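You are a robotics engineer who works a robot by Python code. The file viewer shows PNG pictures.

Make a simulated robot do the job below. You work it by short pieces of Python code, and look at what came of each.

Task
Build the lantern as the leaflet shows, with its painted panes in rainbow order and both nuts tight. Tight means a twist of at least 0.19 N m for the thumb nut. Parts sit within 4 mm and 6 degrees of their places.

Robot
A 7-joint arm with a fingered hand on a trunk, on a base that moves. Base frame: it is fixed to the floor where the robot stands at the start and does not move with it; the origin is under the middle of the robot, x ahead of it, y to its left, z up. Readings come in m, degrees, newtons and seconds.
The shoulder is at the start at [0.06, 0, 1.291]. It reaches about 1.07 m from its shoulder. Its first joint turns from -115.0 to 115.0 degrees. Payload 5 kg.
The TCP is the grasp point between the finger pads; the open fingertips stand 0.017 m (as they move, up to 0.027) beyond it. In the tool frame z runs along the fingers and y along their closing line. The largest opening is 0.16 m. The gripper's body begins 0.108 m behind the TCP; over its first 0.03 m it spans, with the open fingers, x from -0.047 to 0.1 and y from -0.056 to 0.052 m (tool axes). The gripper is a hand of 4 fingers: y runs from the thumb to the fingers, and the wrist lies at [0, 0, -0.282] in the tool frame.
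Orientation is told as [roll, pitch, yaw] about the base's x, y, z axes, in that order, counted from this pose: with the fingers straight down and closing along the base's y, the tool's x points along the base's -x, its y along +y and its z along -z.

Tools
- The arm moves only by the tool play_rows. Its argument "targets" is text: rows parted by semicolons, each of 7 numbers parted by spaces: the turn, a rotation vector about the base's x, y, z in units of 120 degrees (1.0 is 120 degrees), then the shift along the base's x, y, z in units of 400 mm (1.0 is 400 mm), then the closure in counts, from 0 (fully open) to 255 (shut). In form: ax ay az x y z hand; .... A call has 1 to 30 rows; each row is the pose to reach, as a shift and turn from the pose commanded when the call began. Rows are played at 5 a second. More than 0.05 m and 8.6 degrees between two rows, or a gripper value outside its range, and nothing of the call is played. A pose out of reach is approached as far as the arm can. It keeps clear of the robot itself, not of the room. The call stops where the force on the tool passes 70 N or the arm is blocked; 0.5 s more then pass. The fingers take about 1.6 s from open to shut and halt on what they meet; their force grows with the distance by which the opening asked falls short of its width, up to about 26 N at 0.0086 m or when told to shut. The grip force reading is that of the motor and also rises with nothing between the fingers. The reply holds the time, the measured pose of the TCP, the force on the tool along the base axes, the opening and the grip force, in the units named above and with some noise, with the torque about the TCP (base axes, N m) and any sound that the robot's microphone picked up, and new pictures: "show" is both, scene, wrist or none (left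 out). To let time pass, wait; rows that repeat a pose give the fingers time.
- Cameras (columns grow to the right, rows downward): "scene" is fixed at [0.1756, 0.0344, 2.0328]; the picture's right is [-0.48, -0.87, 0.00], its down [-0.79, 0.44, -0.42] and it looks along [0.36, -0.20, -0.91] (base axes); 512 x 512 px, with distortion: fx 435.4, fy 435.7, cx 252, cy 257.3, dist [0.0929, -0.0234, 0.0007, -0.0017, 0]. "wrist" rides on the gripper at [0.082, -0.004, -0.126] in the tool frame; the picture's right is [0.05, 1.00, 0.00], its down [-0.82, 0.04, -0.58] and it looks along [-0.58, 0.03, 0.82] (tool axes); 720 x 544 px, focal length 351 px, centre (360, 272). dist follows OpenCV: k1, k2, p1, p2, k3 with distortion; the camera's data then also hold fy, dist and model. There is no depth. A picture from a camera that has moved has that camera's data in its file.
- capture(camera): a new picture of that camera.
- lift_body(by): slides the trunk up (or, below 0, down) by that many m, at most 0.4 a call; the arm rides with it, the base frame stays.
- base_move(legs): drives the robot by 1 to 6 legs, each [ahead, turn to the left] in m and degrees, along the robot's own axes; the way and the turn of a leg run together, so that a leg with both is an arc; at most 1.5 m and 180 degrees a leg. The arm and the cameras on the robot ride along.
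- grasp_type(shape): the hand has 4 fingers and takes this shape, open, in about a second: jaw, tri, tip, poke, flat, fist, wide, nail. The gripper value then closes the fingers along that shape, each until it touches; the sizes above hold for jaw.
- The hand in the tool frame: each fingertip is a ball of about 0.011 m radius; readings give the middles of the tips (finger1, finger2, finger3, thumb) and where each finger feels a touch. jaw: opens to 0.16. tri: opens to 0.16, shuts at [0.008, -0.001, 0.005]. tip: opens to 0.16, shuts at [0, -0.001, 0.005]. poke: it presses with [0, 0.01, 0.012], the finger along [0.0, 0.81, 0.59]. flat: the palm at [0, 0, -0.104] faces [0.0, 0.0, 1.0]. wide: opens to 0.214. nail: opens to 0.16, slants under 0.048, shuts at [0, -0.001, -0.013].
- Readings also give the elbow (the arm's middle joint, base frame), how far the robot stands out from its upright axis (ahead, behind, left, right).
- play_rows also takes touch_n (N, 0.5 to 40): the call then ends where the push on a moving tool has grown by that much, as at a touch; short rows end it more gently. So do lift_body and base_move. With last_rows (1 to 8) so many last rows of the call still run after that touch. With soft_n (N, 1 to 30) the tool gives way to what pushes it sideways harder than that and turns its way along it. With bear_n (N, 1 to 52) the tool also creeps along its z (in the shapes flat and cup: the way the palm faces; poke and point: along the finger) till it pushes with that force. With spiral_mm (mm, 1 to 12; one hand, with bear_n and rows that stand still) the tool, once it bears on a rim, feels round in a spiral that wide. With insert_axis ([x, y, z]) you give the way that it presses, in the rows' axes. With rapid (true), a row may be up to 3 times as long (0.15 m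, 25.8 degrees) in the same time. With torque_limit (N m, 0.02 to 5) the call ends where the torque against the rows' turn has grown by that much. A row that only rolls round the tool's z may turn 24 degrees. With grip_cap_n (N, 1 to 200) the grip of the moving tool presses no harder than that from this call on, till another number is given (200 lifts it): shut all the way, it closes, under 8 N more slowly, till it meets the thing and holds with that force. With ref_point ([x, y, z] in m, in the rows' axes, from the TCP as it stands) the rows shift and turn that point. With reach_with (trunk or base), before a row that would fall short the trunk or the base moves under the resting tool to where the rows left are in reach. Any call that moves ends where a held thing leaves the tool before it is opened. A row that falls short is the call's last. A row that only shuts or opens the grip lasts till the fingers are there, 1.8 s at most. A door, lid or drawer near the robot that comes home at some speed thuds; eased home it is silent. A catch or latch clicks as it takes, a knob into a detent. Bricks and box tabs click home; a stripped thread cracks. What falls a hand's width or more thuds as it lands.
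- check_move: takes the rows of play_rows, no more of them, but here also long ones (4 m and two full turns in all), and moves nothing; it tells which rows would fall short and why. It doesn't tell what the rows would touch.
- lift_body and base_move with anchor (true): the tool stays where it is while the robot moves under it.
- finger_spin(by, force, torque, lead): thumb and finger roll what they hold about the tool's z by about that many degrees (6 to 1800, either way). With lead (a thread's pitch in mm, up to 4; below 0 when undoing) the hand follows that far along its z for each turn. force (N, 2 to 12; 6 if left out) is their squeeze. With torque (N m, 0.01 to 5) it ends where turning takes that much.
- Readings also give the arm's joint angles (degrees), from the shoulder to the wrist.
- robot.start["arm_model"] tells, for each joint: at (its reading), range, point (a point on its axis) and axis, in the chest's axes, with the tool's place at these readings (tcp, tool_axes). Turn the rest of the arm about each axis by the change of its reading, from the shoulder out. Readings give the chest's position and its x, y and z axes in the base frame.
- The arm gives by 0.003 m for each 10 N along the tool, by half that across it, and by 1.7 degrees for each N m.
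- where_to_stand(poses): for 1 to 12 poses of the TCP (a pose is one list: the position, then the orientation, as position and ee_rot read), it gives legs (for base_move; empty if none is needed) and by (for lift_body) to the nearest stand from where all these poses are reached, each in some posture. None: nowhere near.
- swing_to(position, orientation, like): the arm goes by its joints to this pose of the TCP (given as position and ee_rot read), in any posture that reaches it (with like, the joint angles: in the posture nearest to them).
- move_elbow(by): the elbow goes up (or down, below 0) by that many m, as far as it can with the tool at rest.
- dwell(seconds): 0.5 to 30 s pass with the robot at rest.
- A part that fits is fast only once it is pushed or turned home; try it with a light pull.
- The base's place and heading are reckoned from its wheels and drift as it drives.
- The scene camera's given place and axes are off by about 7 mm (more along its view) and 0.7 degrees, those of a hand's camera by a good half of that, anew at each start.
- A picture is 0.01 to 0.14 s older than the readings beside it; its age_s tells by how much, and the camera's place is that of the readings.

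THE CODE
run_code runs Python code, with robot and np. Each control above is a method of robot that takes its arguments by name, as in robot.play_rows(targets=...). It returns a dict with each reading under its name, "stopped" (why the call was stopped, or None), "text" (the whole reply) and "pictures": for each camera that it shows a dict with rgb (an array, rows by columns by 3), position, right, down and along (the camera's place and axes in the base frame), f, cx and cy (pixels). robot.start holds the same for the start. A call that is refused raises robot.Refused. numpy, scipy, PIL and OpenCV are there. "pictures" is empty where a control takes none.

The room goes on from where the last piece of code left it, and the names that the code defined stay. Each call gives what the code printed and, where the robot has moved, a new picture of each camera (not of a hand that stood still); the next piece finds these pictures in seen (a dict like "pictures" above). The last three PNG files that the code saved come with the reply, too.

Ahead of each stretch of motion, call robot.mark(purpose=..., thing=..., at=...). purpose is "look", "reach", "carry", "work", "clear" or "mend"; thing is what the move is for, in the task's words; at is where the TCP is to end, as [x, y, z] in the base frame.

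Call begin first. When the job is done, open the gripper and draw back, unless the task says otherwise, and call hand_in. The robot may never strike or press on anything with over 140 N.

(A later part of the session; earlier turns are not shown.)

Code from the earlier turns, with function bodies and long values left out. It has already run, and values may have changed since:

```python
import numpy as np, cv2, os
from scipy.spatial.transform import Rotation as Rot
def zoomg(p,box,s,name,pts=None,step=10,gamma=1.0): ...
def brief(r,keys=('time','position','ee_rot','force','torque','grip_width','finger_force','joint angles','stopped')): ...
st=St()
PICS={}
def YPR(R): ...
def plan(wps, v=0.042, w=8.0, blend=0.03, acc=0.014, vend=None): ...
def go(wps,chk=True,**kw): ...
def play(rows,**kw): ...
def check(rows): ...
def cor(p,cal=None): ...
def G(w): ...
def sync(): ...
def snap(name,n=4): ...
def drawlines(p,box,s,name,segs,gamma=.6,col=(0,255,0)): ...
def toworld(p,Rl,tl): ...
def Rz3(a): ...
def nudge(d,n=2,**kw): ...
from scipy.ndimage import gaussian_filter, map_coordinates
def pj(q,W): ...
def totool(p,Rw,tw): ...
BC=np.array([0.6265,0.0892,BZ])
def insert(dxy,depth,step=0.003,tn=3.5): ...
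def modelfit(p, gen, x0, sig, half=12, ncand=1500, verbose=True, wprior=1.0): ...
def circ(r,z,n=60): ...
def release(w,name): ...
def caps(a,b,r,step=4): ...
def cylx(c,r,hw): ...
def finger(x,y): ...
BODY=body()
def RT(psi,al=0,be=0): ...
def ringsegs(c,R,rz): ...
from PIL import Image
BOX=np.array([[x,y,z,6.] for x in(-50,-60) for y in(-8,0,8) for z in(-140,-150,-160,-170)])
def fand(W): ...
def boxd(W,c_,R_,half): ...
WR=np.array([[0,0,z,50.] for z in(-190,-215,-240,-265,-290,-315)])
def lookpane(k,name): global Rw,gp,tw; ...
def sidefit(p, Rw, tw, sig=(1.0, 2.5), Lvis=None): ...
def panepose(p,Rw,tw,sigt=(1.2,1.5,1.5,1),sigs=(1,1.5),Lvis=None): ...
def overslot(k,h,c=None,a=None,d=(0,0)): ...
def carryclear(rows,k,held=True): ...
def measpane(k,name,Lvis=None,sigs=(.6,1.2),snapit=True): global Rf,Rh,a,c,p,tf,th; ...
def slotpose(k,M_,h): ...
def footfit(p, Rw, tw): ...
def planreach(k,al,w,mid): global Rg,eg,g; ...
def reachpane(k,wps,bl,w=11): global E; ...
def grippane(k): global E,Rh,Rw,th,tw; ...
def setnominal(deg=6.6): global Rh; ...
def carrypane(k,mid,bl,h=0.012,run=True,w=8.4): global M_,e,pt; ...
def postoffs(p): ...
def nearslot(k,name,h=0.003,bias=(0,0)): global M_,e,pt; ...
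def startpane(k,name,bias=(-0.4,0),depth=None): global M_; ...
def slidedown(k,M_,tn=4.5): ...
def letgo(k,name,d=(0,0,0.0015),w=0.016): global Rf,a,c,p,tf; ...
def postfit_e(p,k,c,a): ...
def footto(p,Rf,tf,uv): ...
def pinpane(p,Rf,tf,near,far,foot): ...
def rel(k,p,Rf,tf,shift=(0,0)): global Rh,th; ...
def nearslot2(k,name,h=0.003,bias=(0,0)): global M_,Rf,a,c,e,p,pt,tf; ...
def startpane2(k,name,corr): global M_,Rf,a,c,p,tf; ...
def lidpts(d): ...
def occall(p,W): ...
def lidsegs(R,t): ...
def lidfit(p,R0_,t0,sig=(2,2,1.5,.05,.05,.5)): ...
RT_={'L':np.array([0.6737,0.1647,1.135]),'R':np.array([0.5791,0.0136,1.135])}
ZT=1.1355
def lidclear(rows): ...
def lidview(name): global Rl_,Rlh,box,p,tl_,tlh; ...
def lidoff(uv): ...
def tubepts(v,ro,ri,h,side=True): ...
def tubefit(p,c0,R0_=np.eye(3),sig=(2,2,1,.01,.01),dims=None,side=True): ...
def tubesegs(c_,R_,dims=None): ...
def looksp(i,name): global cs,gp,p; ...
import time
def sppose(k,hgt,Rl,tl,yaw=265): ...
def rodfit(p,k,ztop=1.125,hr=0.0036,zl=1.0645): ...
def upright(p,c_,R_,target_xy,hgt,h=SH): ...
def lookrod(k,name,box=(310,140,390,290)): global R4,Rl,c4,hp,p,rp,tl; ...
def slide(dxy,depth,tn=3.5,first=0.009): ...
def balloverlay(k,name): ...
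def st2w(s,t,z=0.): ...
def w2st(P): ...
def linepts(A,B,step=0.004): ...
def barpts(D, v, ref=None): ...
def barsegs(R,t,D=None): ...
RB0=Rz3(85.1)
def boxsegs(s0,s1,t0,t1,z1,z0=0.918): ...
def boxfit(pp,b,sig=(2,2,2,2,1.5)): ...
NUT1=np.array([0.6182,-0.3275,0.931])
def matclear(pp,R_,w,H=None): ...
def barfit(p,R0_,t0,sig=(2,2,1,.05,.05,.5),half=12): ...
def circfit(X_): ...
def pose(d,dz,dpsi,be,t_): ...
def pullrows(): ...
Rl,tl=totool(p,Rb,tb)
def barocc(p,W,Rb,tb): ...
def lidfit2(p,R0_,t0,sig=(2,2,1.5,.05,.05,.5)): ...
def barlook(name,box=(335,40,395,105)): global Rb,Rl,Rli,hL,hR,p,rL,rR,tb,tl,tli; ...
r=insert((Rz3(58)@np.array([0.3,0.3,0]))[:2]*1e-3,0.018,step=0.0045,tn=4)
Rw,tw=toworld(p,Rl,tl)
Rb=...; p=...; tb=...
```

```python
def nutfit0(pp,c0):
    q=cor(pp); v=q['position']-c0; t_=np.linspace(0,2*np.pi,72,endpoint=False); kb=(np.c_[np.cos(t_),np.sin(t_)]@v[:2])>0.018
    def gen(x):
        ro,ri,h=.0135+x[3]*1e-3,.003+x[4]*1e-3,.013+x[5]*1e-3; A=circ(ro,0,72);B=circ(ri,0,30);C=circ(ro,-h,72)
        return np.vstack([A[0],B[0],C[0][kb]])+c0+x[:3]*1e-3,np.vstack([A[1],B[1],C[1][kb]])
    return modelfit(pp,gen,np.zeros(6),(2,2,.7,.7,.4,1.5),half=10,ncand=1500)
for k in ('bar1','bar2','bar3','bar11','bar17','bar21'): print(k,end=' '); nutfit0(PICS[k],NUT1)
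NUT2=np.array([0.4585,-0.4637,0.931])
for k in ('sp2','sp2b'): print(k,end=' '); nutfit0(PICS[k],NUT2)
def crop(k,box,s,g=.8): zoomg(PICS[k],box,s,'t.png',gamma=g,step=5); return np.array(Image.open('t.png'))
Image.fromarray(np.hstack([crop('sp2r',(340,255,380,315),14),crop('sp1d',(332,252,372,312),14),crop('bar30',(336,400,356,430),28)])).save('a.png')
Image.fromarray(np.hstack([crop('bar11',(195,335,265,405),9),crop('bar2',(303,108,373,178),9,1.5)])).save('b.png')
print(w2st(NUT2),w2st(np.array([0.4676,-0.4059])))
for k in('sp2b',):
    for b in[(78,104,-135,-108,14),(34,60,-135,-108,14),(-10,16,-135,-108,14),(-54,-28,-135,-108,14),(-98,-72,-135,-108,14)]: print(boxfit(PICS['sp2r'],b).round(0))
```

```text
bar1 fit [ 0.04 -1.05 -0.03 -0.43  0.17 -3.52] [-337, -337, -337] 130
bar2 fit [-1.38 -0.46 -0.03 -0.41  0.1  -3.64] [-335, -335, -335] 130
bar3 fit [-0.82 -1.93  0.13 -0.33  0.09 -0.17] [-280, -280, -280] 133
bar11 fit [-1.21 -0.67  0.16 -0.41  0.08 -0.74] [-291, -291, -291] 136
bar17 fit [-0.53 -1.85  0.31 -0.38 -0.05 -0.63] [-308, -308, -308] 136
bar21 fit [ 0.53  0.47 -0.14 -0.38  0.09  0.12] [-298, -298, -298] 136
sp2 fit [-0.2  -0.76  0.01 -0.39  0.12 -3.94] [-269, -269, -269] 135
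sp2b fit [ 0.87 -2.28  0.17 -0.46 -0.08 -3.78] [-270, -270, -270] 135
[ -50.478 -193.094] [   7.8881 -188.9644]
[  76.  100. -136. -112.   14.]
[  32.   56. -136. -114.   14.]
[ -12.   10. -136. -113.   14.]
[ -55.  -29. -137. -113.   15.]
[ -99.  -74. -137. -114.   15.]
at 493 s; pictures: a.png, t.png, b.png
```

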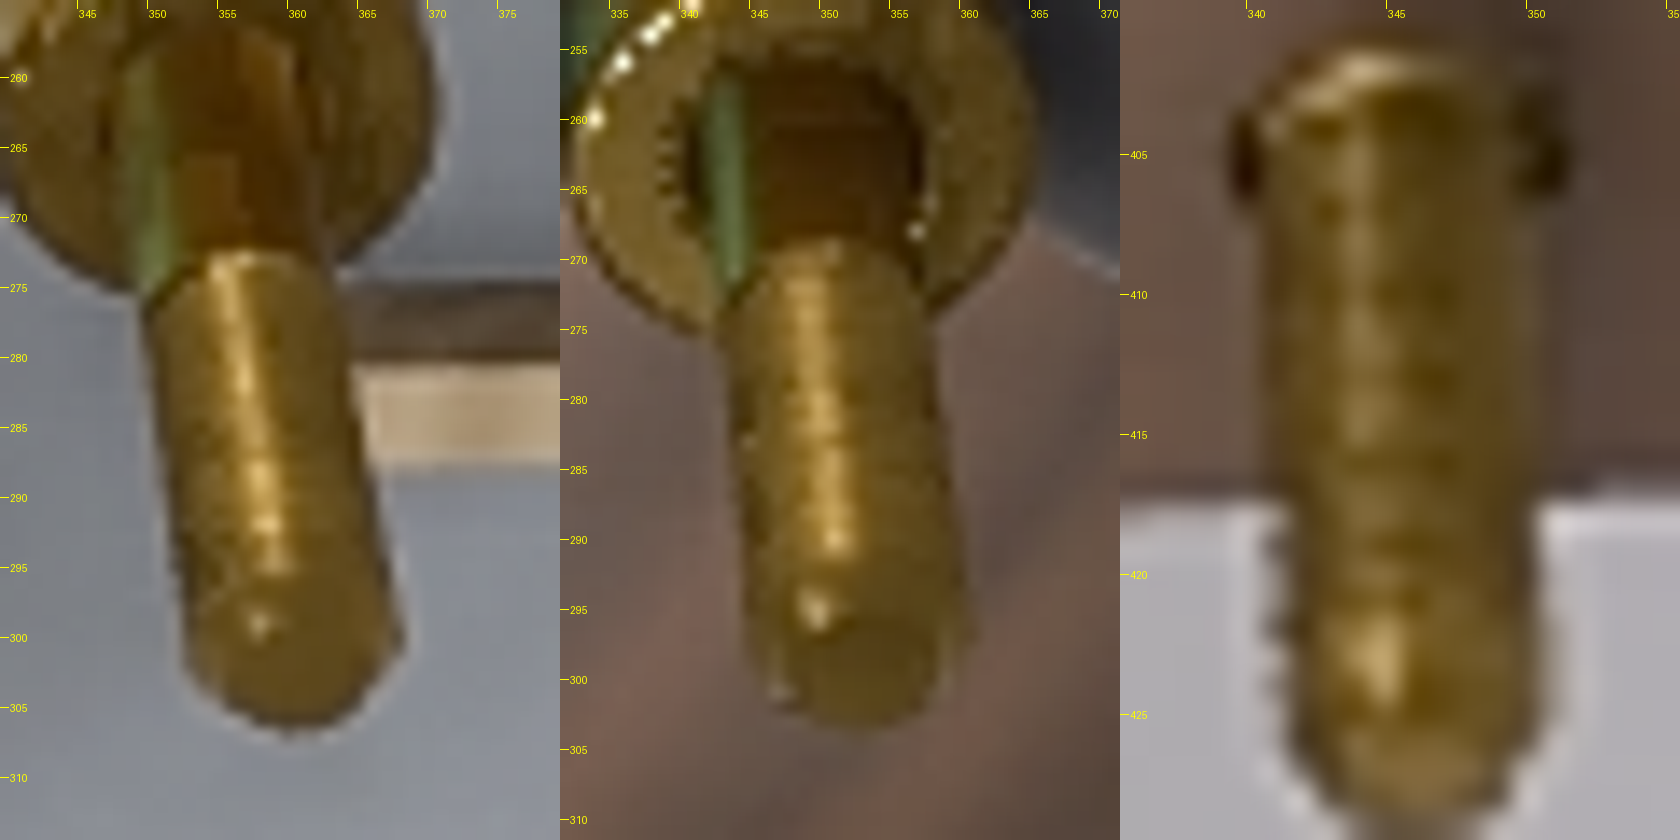

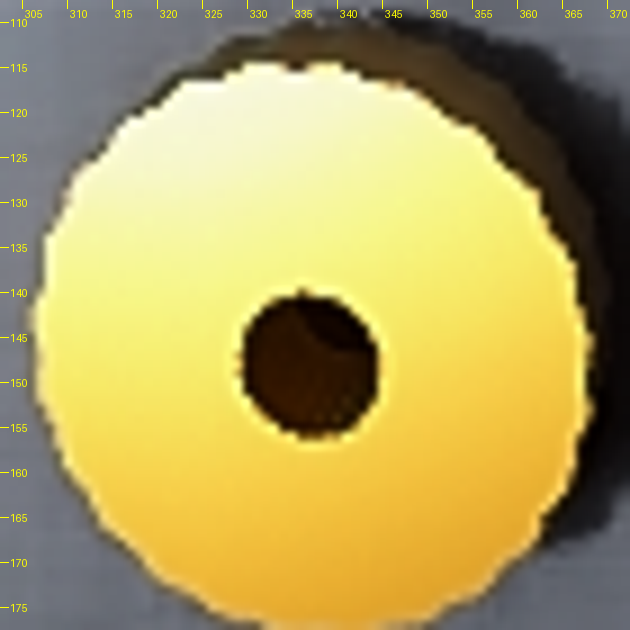

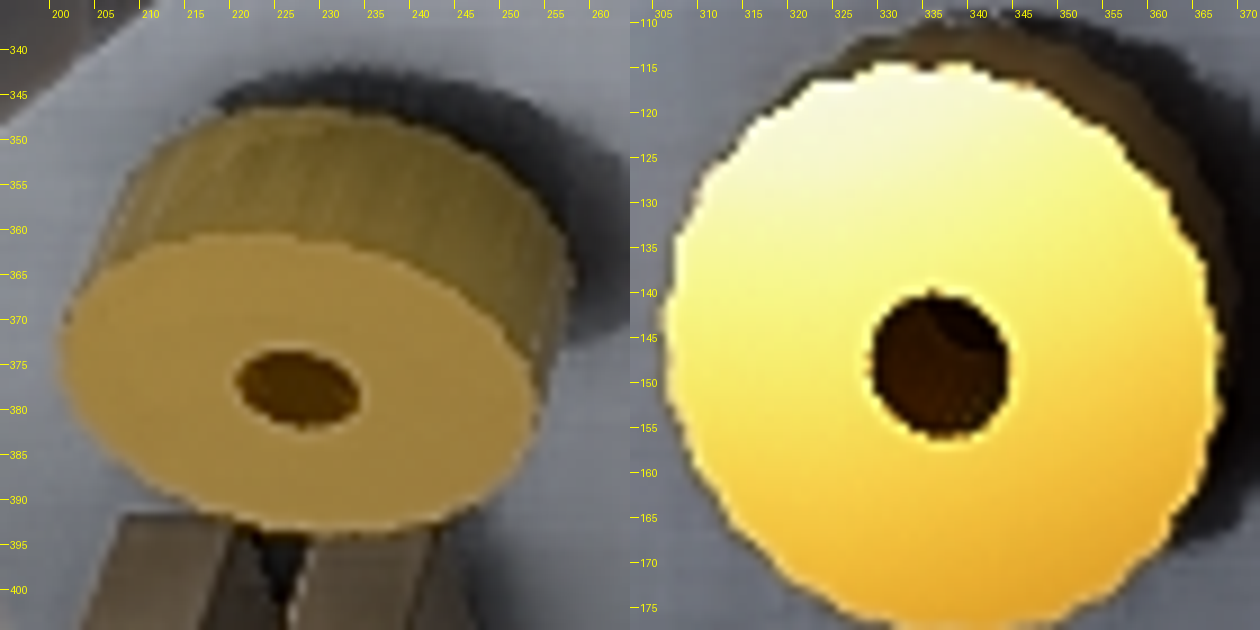

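```python
ims=[]
for k,c0 in(('bar11',NUT1),('bar17',NUT1),('sp2b',NUT2)):
    pp=PICS[k]; cc,_=tubefit(pp,c0,sig=(2,2,.01,.01,.01),dims=(.0131,.0031,.001),side=False); uv=pj(cor(pp),cc).round().astype(int); box=(uv[0]-35,uv[1]-45,uv[0]+35,uv[1]+25)
    drawlines(pp,box,8,'t.png',ringsegs(cc,np.eye(3),[(.0131,0),(.0031,0),(.0131,-.009),(.0131,-.012)]),col=(255,0,255)); ims.append(np.array(Image.open('t.png')))
Image.fromarray(np.hstack(ims)).save('a.png')
# thread pitch: brightness along the rod's highlight
for k,rk in(('sp2r','R'),('sp1d','L'),('sp2d','R'),('bar30','R')):
    pp=PICS[k]; q=cor(pp); v=q['position']-RT_[rk]; a0=np.arctan2(v[1],v[0]); zs=np.arange(1.1235,1.134,0.0001); S=0
    img=pp['rgb'].astype(float).mean(2); ps=np.arange(0.8,3.2,0.05)
    for da in np.linspace(-1.1,1.1,12):
        W=np.c_[np.full(len(zs),RT_[rk][0]+.0029*np.cos(a0+da)),np.full(len(zs),RT_[rk][1]+.0029*np.sin(a0+da)),zs]; uv=pj(q,W); y=map_coordinates(img,[uv[:,1],uv[:,0]],order=3); y=(y-np.polyval(np.polyfit(zs-1.13,y,3),zs-1.13))*np.hanning(len(y))
        S=S+np.abs(np.exp(2j*np.pi*zs[None]*1e3/ps[:,None])@y)**2
    i=np.argsort(-S)[:6]; print(k,'px/mm',np.linalg.norm(uv[-1]-uv[0])/10.4,ps[i].round(2),(S[i]/S.mean()).round(1))
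def nailhand(w,idle=((125,-14),(108,-2.5))):
    y=w/2+10.6; T,D,P=(0,y,-12),(0,y+23.5,-22),(0,y+45,-57); yt=-(w/2+12.4); Tt,Dt,Pt=(0,yt,-14),(0,yt-22,-15.5),(0,yt-46,-50)
    parts=[caps(T,D,10.6),cylx(D,10.3,11),caps(D,P,10.5),cylx(P,11,12.5),caps(P,(0,37,-101),11.5),caps(Tt,Dt,12.4),cylx(Dt,12.3,13),caps(Dt,Pt,12.5),cylx(Pt,14.5,16.5),caps(Pt,(0,-40,-105),16),BODY,BOX,WR]
    for x in(-30,30):
        for yi,_ in idle: parts.append(finger(x,yi))
    return np.vstack(parts)
OB=[(43,103.3,24.5,45.5,13),(-35,25,24.5,45.5,13),(-113,-53,24.5,45.5,13),(9,69,-67,-46,13),(-68,-8,-67,-46,13),(-146,-86,-67,-46,13),(184.5,195,-92,27.5,11)]+[(76-44*i,101-44*i,-137,-112,14) for i in range(6)]+[(4.5,11.5,-192.5,-185.5,24),(53,60,-193,-186,24)]
def nutroom(c0,psi,idle):
    R_=RT(psi,0,0); pp=np.r_[c0[:2],0.9165]; H=nailhand(36,idle); W=H[:,:3]@R_.T*1e-3+pp; r_=H[:,3]*1e-3
    o=[(boxd(W,st2w((s0+s1)/2,(t0+t1)/2,.918+h/2e3),RB0,np.array([s1-s0,t1-t0,h])/2e3)-r_).min()*1e3 for s0,s1,t0,t1,h in OB]
    o.append((fand(W)-r_).min()*1e3); dr=np.maximum(np.hypot(W[:,0]-.847,W[:,1]+.413)-.108,0); o.append((np.hypot(dr,np.maximum(W[:,2]-.926,0))-r_).min()*1e3)
    return round(min(o),1),int(np.argmin(o))
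for nm,c0 in(('A',NUT1),('B',NUT2)): print(nm,[(psi,nutroom(c0,psi,((125,0),(105,0)))) for psi in range(110,430,10)])
```

```text
fit [-1.48 -1.06  0.    0.    0.  ] [-135, -135, -135] 60
fit [-0.81 -2.61  0.    0.   -0.  ] [-180, -180, -180] 77
fit [ 0.87 -2.67  0.    0.    0.  ] [-164, -164, -164] 77
sp2r px/mm 1.6828768051438001 [2.1  2.15 2.2  2.05 2.25 2.  ] [1.9 1.9 1.9 1.9 1.8 1.8]
sp1d px/mm 1.624917727954617 [2.7  2.65 2.75 2.8  2.6  2.85] [1.8 1.8 1.8 1.8 1.8 1.8]
sp2d px/mm 1.6779973926537646 [3.2  3.15 3.1  3.05 3.   2.95] [3.  2.9 2.8 2.7 2.6 2.5]
bar30 px/mm 1.5489748120182487 [2.   2.05 1.95 2.1  1.9  2.15] [2.3 2.3 2.2 2.2 2.1 2.1]
A [(110, (np.float64(-8.5), 8)), (120, (np.float64(-11.1), 9)), (130, (np.float64(-11.1), 9)), (140, (np.float64(-12.0), 8)), (150, (np.float64(-11.1), 9)), (160, (np.float64(-11.4), 3)), (170, (np.float64(-11.4), 3)), (180, (np.float64(-10.9), 4)), (190, (np.float64(-11.0), 4)), (200, (np.float64(-11.1), 1)), (210, (np.float64(-5.7), 1)), (220, (np.float64(-10.4), 0)), (230, (np.float64(-10.1), 1)), (240, (np.float64(-8.4), 1)), (250, (np.float64(-11.2), 0)), (260, (np.float64(-5.6), 0)), (270, (np.float64(-1.2), 0)), (280, (np.float64(0.6), 7)), (290, (np.float64(2.6), 7)), (300, (np.float64(-9.6), 6)), (310, (np.float64(-12.8), 6)), (320, (np.float64(-11.2), 3)), (330, (np.float64(-12.6), 3)), (340, (np.float64(-15.1), 6)), (350, (np.float64(-12.8), 3)), (360, (np.float64(-9.4), 3)), (370, (np.float64(-4.2), 3)), (380, (np.float64(-3.8), 6)), (390, (np.float64(-7.4), 6)), (400, (np.float64(-7.4), 6)), (410, (np.float64(4.5), 6)), (420, (np.float64(4.7), 7))]
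B [(110, (np.float64(-4.9), 10)), (120, (np.float64(0.3), 9)), (130, (np.float64(2.2), 9)), (140, (np.float64(8.6), 9)), (150, (np.float64(3.5), 13)), (160, (np.float64(-5.5), 13)), (170, (np.float64(-14.5), 13)), (180, (np.float64(-7.2), 13)), (190, (np.float64(-10.3), 12)), (200, (np.float64(-15.8), 12)), (210, (np.float64(-7.9), 12)), (220, (np.float64(-6.8), 12)), (230, (np.float64(-15.8), 12)), (240, (np.float64(-12.1), 12)), (250, (np.float64(-10.1), 4)), (260, (np.float64(-10.1), 4)), (270, (np.float64(-8.8), 4)), (280, (np.float64(-10.1), 4)), (290, (np.float64(-10.1), 4)), (300, (np.float64(-11.7), 8)), (310, (np.float64(-8.6), 8)), (320, (np.float64(-10.0), 9)), (330, (np.float64(-11.1), 8)), (340, (np.float64(-10.8), 8)), (350, (np.float64(-9.6), 13)), (360, (np.float64(-5.2), 13)), (370, (np.float64(-13.0), 14)), (380, (np.float64(2.9), 14)), (390, (np.float64(8.8), 11)), (400, (np.float64(1.6), 11)), (410, (np.float64(-2.8), 11)), (420, (np.float64(-5.1), 11))]
at 493 s; pictures: t.png, a.png
```

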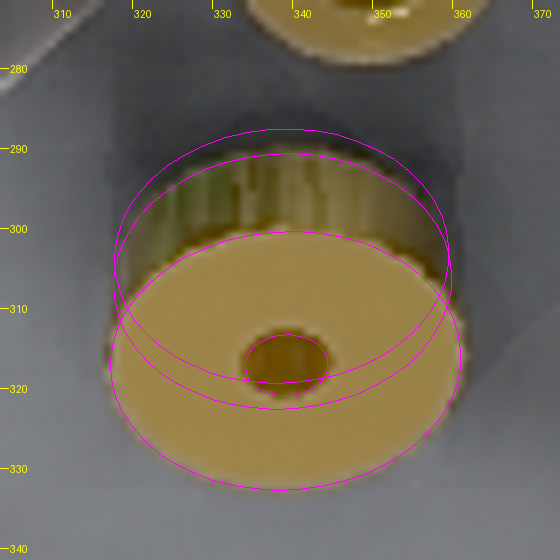

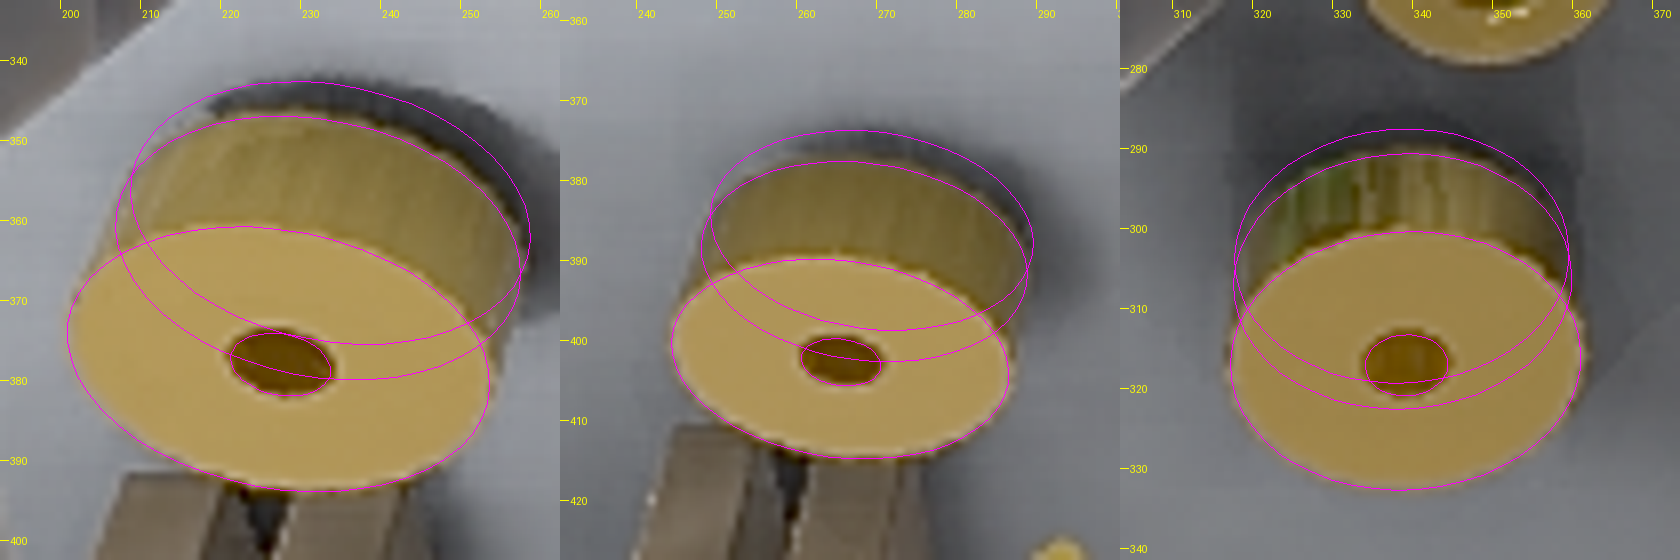

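```python
NR,NRI,NH=0.0131,0.0031,0.009
NA=np.array([0.6176,-0.3285,0.9312]); Rn=RT(285,0,0); en=YPR(Rn); en[0]=285
gp=NA-[0,0,0.012]-Rn@np.array([-0.0012,-0.0013,0.0013]); hov=gp+[0,0,0.019]
r=go([(st.p+[0,0,0.045],None,G(0.06)),((0.634,0.06,1.19),243,G(0.11))],chk=False,blend=0.025)
robot.mark(purpose='reach',thing='thumb nut',at=list(gp))
r=robot.grasp_type(shape='nail'); st.last=r; st.g=0; sync()
wps=[((0.625,-0.10,1.18),262,G(0.035)),(hov+[0,0.015,0.06],en,None),(hov,en,None)]
rows,_=plan(wps,blend=[0.08,0.045]); print(len(rows),check(rows)); H=nailhand(60,((125,0),))
print([round((fand(H[:,:3]@R_.T*1e-3+pp)-H[:,3]*1e-3).min()*1e3) for pp,R_,g_ in rows]); print([q_[0].round(3).tolist() for q_ in rows])
r=go(wps,blend=[0.08,0.045]); sync(); brief(r); print(r['fingertips'])
def nailocc(p,W):
    q=cor(p); t=np.array(p['tips'])*1e3; y,yt=t[1,1],t[3,1]
    H=np.vstack([caps((t[1,0],y,t[1,2]),(0,y+23.5,-22),10.8),caps((t[3,0],yt,t[3,2]),(0,yt-22,-15.5),12.8)]); Cw=H[:,:3]@p['Rt'].T*1e-3+p['tcp']+p['Rt']@[-0.0012,0,0.0033]
    d=W-q['position'];L=np.linalg.norm(d,axis=1);d=d/L[:,None]; v=Cw-q['position']; s=d@v.T
    return (np.sqrt(np.maximum((v**2).sum(1)[None]-s**2,0))<H[:,3]*1e-3).any(1)
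def nutfit(p,c0,R0_=np.eye(3),sig=(2,2,1,.01,.01),half=14):
    v=R0_.T@(cor(p)['position']-c0); A=circ(NR,0,72);B=circ(NRI,0,30);C=circ(NR,-NH,72); kb=(C[0][:,:2]@v[:2])>NR*NR*1.5
    P=np.vstack([A[0],C[0][kb]]);T=np.vstack([A[1],C[1][kb]]); k=~nailocc(p,P@R0_.T+c0); P=np.vstack([P[k],B[0]]);T=np.vstack([T[k],B[1]])
    def gen(x): R=Rot.from_rotvec(np.radians([x[3],x[4],0])).as_matrix()@R0_; return P@R.T+c0+x[:3]*1e-3,T@R.T
    x=modelfit(p,gen,np.zeros(5),sig,half=half,ncand=2000); return c0+x[:3]*1e-3,Rot.from_rotvec(np.radians([x[3],x[4],0])).as_matrix()@R0_
def nutsegs(c_,R_): return ringsegs(c_,R_,[(NR,0),(NRI,0),(NR,-NH)])
p=snap('nA0',5); cn,Rnn=nutfit(p,NA); print(cn,'in tool',p['Rt'].T@(cn-p['tcp'])*1e3); drawlines(p,(270,180,440,320),6,'a.png',nutsegs(cn,Rnn),col=(255,0,255))
```

```text
16 every row is in reach
fingertips at the last pose, as now bent (base frame): [[0.727, -0.266, 0.951], [0.707, -0.302, 0.933], [0.744, -0.324, 0.951], [0.53, -0.35, 0.936]]
[254, 242, 224, 204, 185, 162, 135, 109, 89, 75, 66, 61, 62, 74, 84, 89]
[[0.633, 0.053, 1.188], [0.633, 0.038, 1.188], [0.631, 0.014, 1.186], [0.63, -0.011, 1.185], [0.628, -0.037, 1.183], [0.627, -0.068, 1.177], [0.625, -0.105, 1.164], [0.624, -0.141, 1.143], [0.623, -0.174, 1.117], [0.622, -0.205, 1.09], [0.621, -0.237, 1.063], [0.62, -0.268, 1.037], [0.619, -0.298, 1.008], [0.619, -0.317, 0.974], [0.619, -0.324, 0.95], [0.619, -0.327, 0.94]]
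{'time': 499.0, 'position': [0.6181, -0.3249, 0.939], 'ee_rot': [0.1, 0.3, -74.7], 'force': [-0.3, -0.4, 0.9], 'torque': [0.03, 0.03, 0.01], 'grip_width': 0.0357, 'finger_force': 0.0, 'joint angles': [35.0, 50.1, 34.0, 107.0, -55.9, 43.1, -13.1], 'stopped': None}
[[0.0297, 0.1193, -0.0084], [0.0002, 0.0277, -0.0119], [-0.0295, 0.1237, -0.0151], [0.0003, -0.0309, -0.014]]
fit [ 0.98  0.91 -0.41  0.   -0.  ] [-231, -231, -231] 133
[ 0.6186 -0.3276  0.9308] in tool [-2.2614 -1.3309  7.6629]
at 499 s; pictures: scene, wrist, a.png
```

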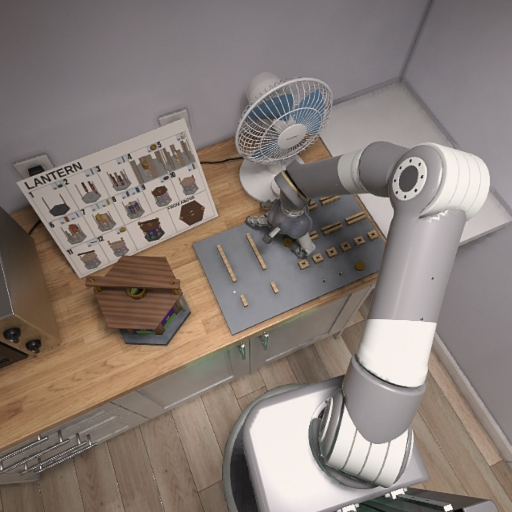

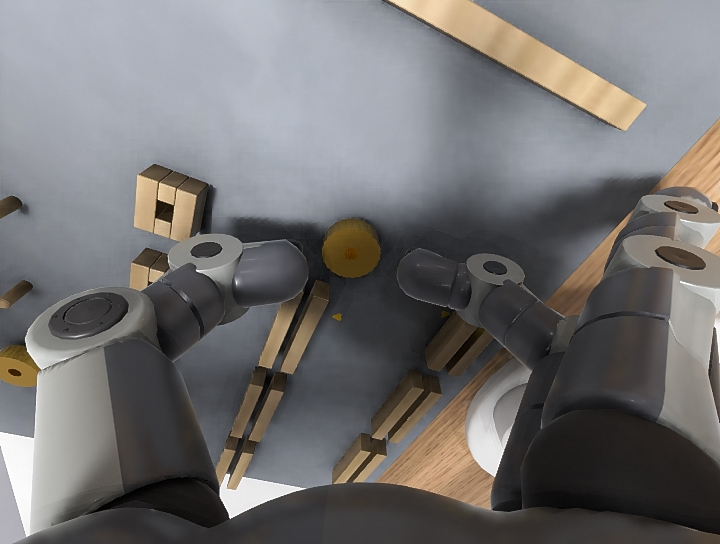

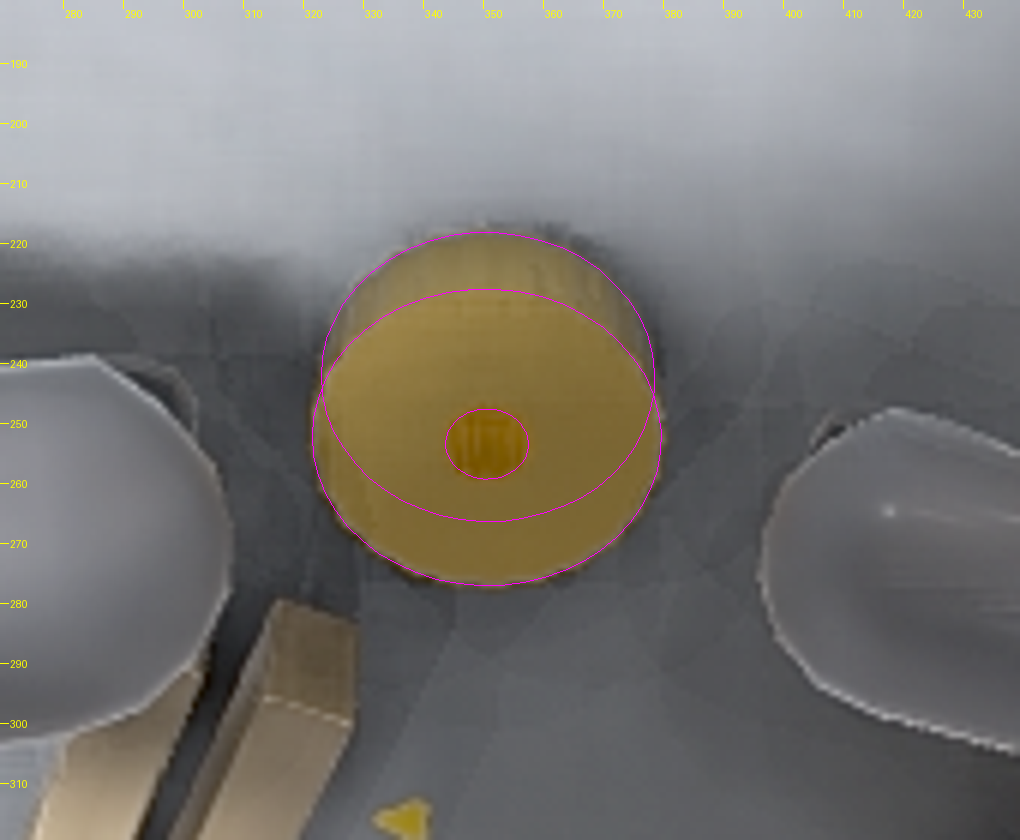

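```python
def nutdown(name):
    global p,cn,Rnn,r
    R_=st.R.copy(); gp=cn-[0,0,0.012]-R_@np.array([-0.0012,-0.0013,0.0013]); h0=st.p[2]-gp[2]; print((gp-st.p)*1e3)
    zs=[z_ for z_ in(0.021,0.016,0.011,0.007,0.004,0.001,-0.002,-0.004,-0.006) if z_<h0-0.001]
    r=play([(gp+[0,0,z_],R_,G(0.034)) for z_ in zs],touch_n=3.5); sync(); print(r['time'],r['force'],r.get('touch'),r['fingertips'],r['grip_width'],r['stopped'])
    p=snap(name,5); cn,Rnn=nutfit(p,cn); print(cn,'in tool',p['Rt'].T@(cn-p['tcp'])*1e3); drawlines(p,(270,200,440,340),6,'a.png',nutsegs(cn,Rnn),col=(255,0,255))
nutdown('nA1')
```

```text
[  0.275   -1.0042 -18.3663]
501.0 [-0.5, 0.2, 0.0] [None, None, None, [0.0, -0.0293, -0.0008]] [[0.0298, 0.1251, -0.0151], [-0.0005, 0.0273, -0.0129], [-0.0295, 0.1237, -0.0151], [-0.0004, -0.0296, -0.014]] 0.0342 stopped in row 8: the force on the tool changed by as much as was asked; the commanded pose now lies on the row's line, as far along as the tool got
fit [ 0.11 -0.02  0.69 -0.   -0.  ] [-229, -229, -229] 132
[ 0.6187 -0.3276  0.9315] in tool [  0.2157  -1.0968 -10.464 ]
at 501 s; pictures: scene, wrist, a.png
```

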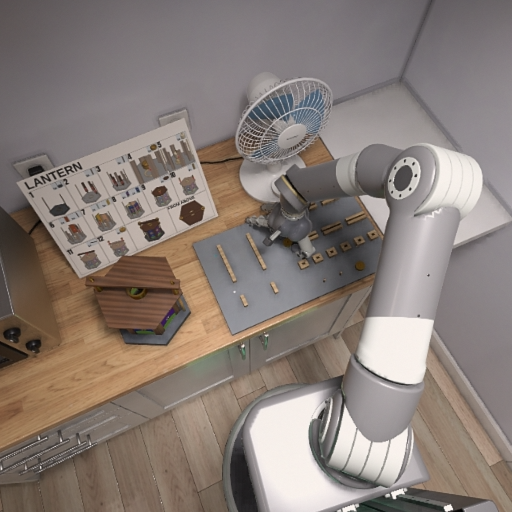

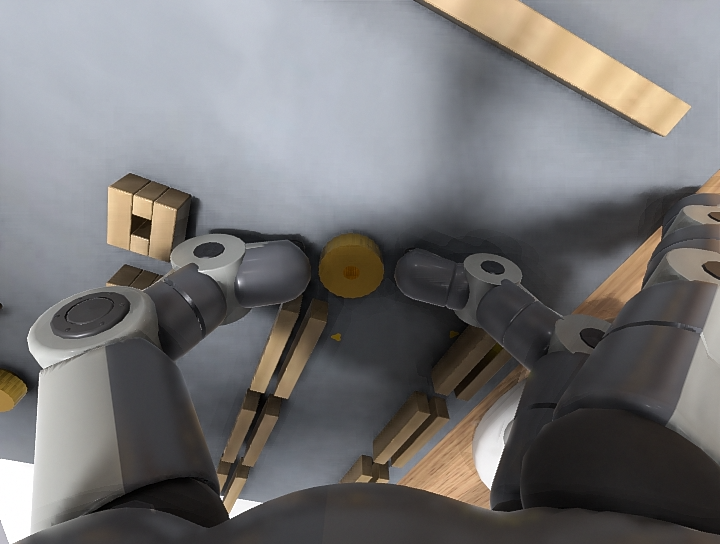

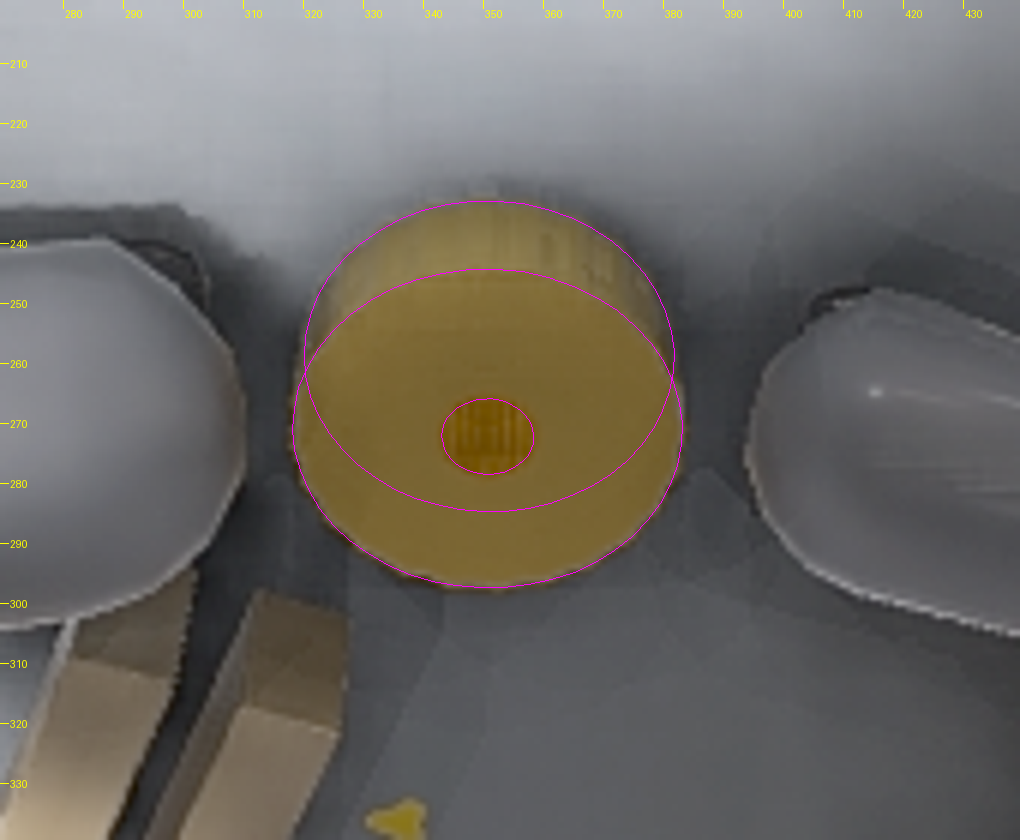

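```python
def nutgrip(name,cap_=8,bear=6):
    global p,cn,Rnn,r,Rl,tl
    r=play([(st.p,st.R,G(0.034))]*1+[(st.p,st.R,255)]*3,bear_n=bear,grip_cap_n=cap_); sync(); sep=(r['fingertips'][1][1]-r['fingertips'][3][1])*1e3; print(r['time'],r['force'],r.get('touch'),r['fingertips'],r['finger_force'],'sep',sep)
    p=snap(name,3); cn,Rnn=nutfit(p,cn,sig=(2,2,1,1,1)); Rl,tl=totool(p,Rnn,cn); print('in tool',tl*1e3,Rnn[:,2]); return sep
def nutsee(name,sig=(1.5,1.5,3,4,4)):
    global p,cn,Rnn,Rl,tl
    p=snap(name,5); Rw,tw=toworld(p,Rl,tl); cn,Rnn=nutfit(p,tw,Rw,sig=sig,half=18); Rl,tl=totool(p,Rnn,cn); print(cn,'in tool',tl*1e3,'axis',Rnn[:,2]); drawlines(p,(270,200,440,340),6,'a.png',nutsegs(cn,Rnn),col=(255,0,255))
sep=nutgrip('nA2')
if sep<46.5:
    robot.mark(purpose='carry',thing='thumb nut',at=list(RT_['L']))
    p0=st.p.copy(); R_=st.R.copy(); r=play([(p0+[0,0,z_],R_,255) for z_ in(0.003,0.009,0.016,0.021)]); sync(); print(r['time'],r['force'],r['finger_force'],r.get('touch'),r['fingertips'],r['stopped'])
    nutsee('nA3')
```

```text
502.7 [1.4, 0.6, 5.7] [[0.0306, 0.1163, -0.0002], [-0.0011, 0.0105, -0.0117], [-0.0273, 0.1066, -0.0005], [0.0009, -0.016, -0.0119]] [[0.0298, 0.1169, -0.0093], [0.0003, 0.0193, -0.0123], [-0.0299, 0.1134, -0.0056], [-0.0003, -0.0257, -0.0146]] 7.7 sep 45.0
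fit [ 0.36  0.07 -0.04  0.19  0.22] [-186, -186, -186] 110
in tool [  0.3991  -2.1617 -11.8774] [ 0.0039 -0.0032  1.    ]
504.0 [-0.6, 0.1, -0.5] 8.1 [None, [-0.0016, 0.0109, -0.0126], None, [0.0019, -0.0141, -0.0146]] [[0.0299, 0.0951, 0.0041], [0.0003, 0.0193, -0.0123], [-0.0302, 0.0957, 0.0037], [-0.0004, -0.0242, -0.0136]] None
fit [ 0.34  0.12 -0.57 -0.4  -0.04] [-198, -198, -198] 106
[ 0.618  -0.3292  0.9498] in tool [  0.4215  -1.8038 -11.3028] axis [0.0138 0.0075 0.9999]
at 504 s; pictures: scene, wrist, a.png
```

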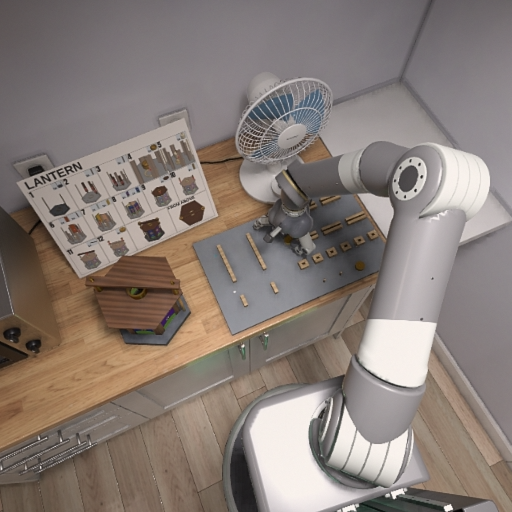

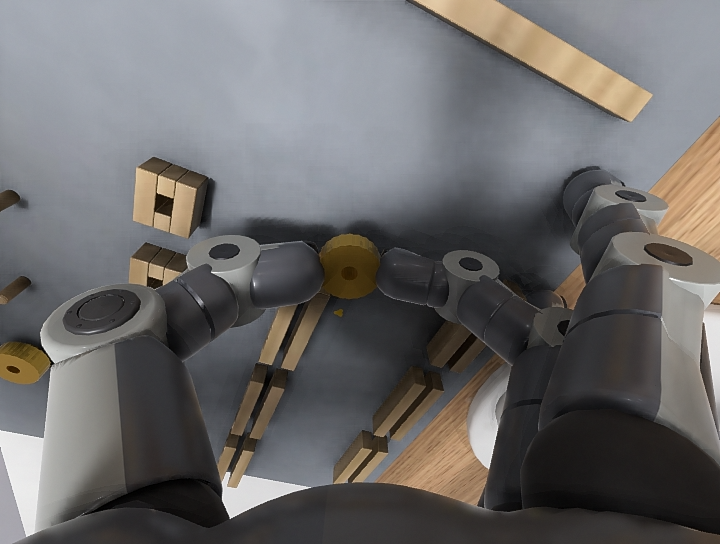

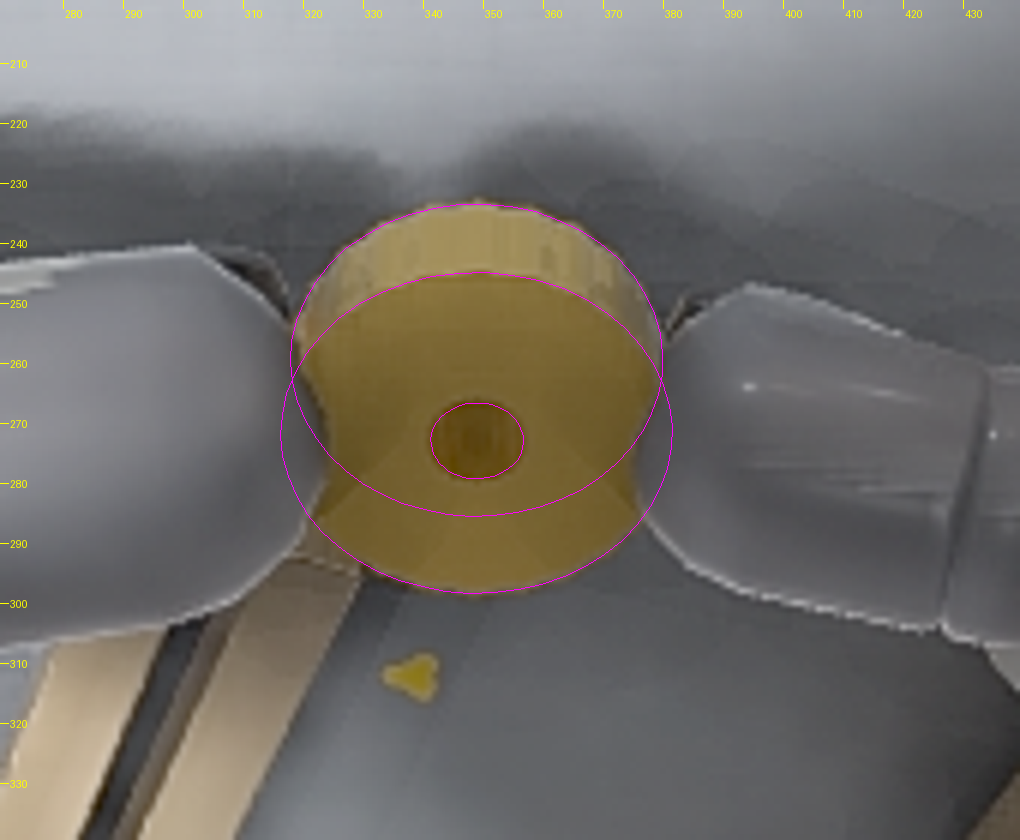

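```python
time.sleep(1.5); p=snap('nA4',5)
A_=PICS['nA3']['rgb'][225:305,325:375].astype(np.float32).mean(2); B_=p['rgb'][225:305,325:375].astype(np.float32).mean(2)
print(cv2.findTransformECC(A_,B_,np.eye(2,3,dtype=np.float32),cv2.MOTION_TRANSLATION)[1],p.get('age_s'))
def nutpose(k,hgt,yaw,xy=None):
    Rt=RT(yaw,0,0); ax=Rt@Rl[:,2]; Rt=Rot.from_rotvec(np.cross(ax,[0,0,1])).as_matrix()@Rt
    e=YPR(Rt); e[0]=yaw+((e[0]-yaw+180)%360-180); return np.r_[RT_[k][:2] if xy is None else xy,ZT+hgt+0.012]-Rt@tl,e
pos,e=nutpose('L',0.022,238); print(pos,e)
wps=[(st.p+[0,0,0.05],None,None),((0.645,-0.10,1.185),(258,e[1],e[2]),None),(pos+[-0.003,-0.015,0.022],e,None),(pos,e,None)]
rows,_=plan(wps,blend=[0.04,0.1,0.02]); print(len(rows),check(rows)); H=nailhand(22,((95,0),))
for pp,R_,g_ in rows:
    W=H[:,:3]@R_.T*1e-3+pp; r_=H[:,3]*1e-3; print(round((fand(W)-r_).min()*1e3),round((boxd(W,np.r_[BC[:2],1.025],Rz3(58),np.array([.105,.105,.111]))-r_).min()*1e3),end=' | ')
```

```text
[[ 1.      0.     -0.0057]
 [ 0.      1.      0.0016]] 0.046
[0.6752 0.1633 1.1582] [238.0034   0.3609   1.0696]
17 every row is in reach
fingertips at the last pose, as now bent (base frame): [[0.771, 0.14, 1.156], [0.69, 0.155, 1.171], [0.74, 0.089, 1.156], [0.654, 0.178, 1.172]]
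89 186 | 80 182 | 71 161 | 71 130 | 74 106 | 81 95 | 92 99 | 111 84 | 136 59 | 167 46 | 199 47 | 233 48 | 268 45 | 304 37 | 338 32 | 357 19 | 363 10 |
at 504 s; pictures: scene, wrist
```

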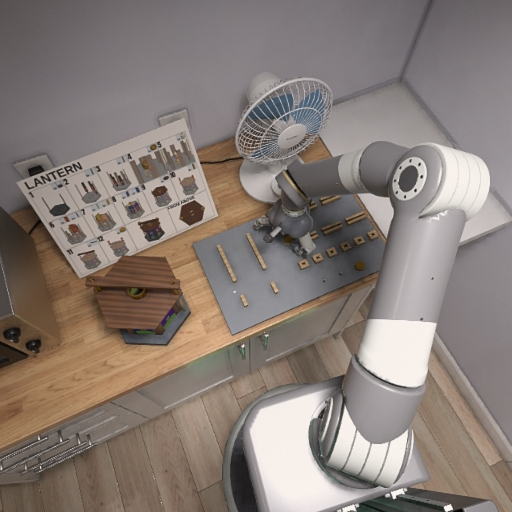

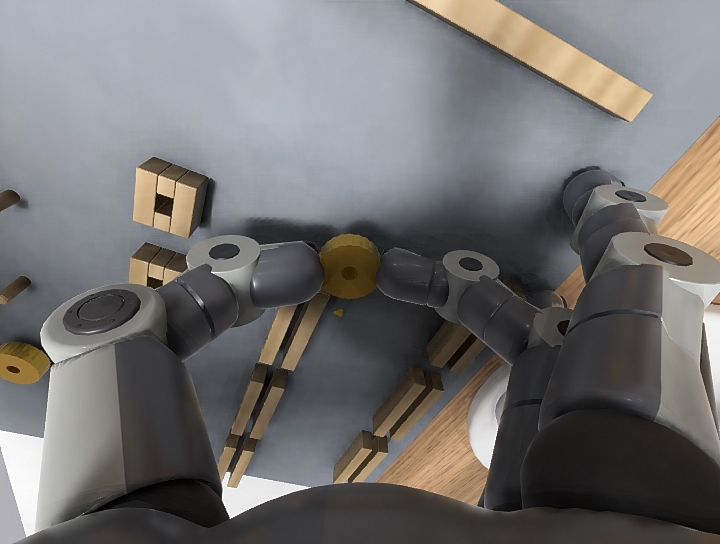

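```python
pos,e=nutpose('L',0.028,238)
wps=[(st.p+[0,0,0.05],None,None),((0.645,-0.10,1.185),(258,e[1],e[2]),None),(pos+[-0.003,-0.015,0.018],e,None),(pos,e,None)]
r=go(wps,blend=[0.04,0.1,0.018],acc=0.011); sync(); brief(r); print(r.get('touch'),r['fingertips'])
nutsee('nA5')
drawlines(p,(290,150,420,310),6,'a.png',nutsegs(cn,Rnn)+ringsegs(np.r_[RT_['L'][:2],ZT],np.eye(3),[(.002,0),(.0038,-.014)])+barsegs(Rz3(58.1),np.array([0.626,0.089,1.1215])),col=(255,0,255)); zoomg(p,(300,165,400,260),9,'b.png',gamma=.6,step=5)
```

```text
{'time': 508.1, 'position': [0.675, 0.1646, 1.1653], 'ee_rot': [0.9, 0.2, -121.9], 'force': [-0.5, -0.4, 0.2], 'torque': [-0.02, 0.02, -0.03], 'grip_width': 0.0191, 'finger_force': 7.5, 'joint angles': [-17.3, 40.0, 38.8, 82.4, -49.1, 78.3, 56.7], 'stopped': None}
[None, [-0.0007, 0.0112, -0.0116], None, [0.0021, -0.0142, -0.0142]] [[0.0306, 0.0947, 0.0055], [0.0003, 0.0193, -0.0123], [-0.0302, 0.0957, 0.0037], [-0.0004, -0.0242, -0.0136]]
fit [ 0.12 -0.18  0.02 -0.94 -0.02] [-302, -302, -302] 107
[0.6758 0.1643 1.1767] in tool [  0.3363  -1.6076 -11.3155] axis [0.0036 0.0181 0.9998]
at 508 s; pictures: scene, wrist, a.png, b.png
```

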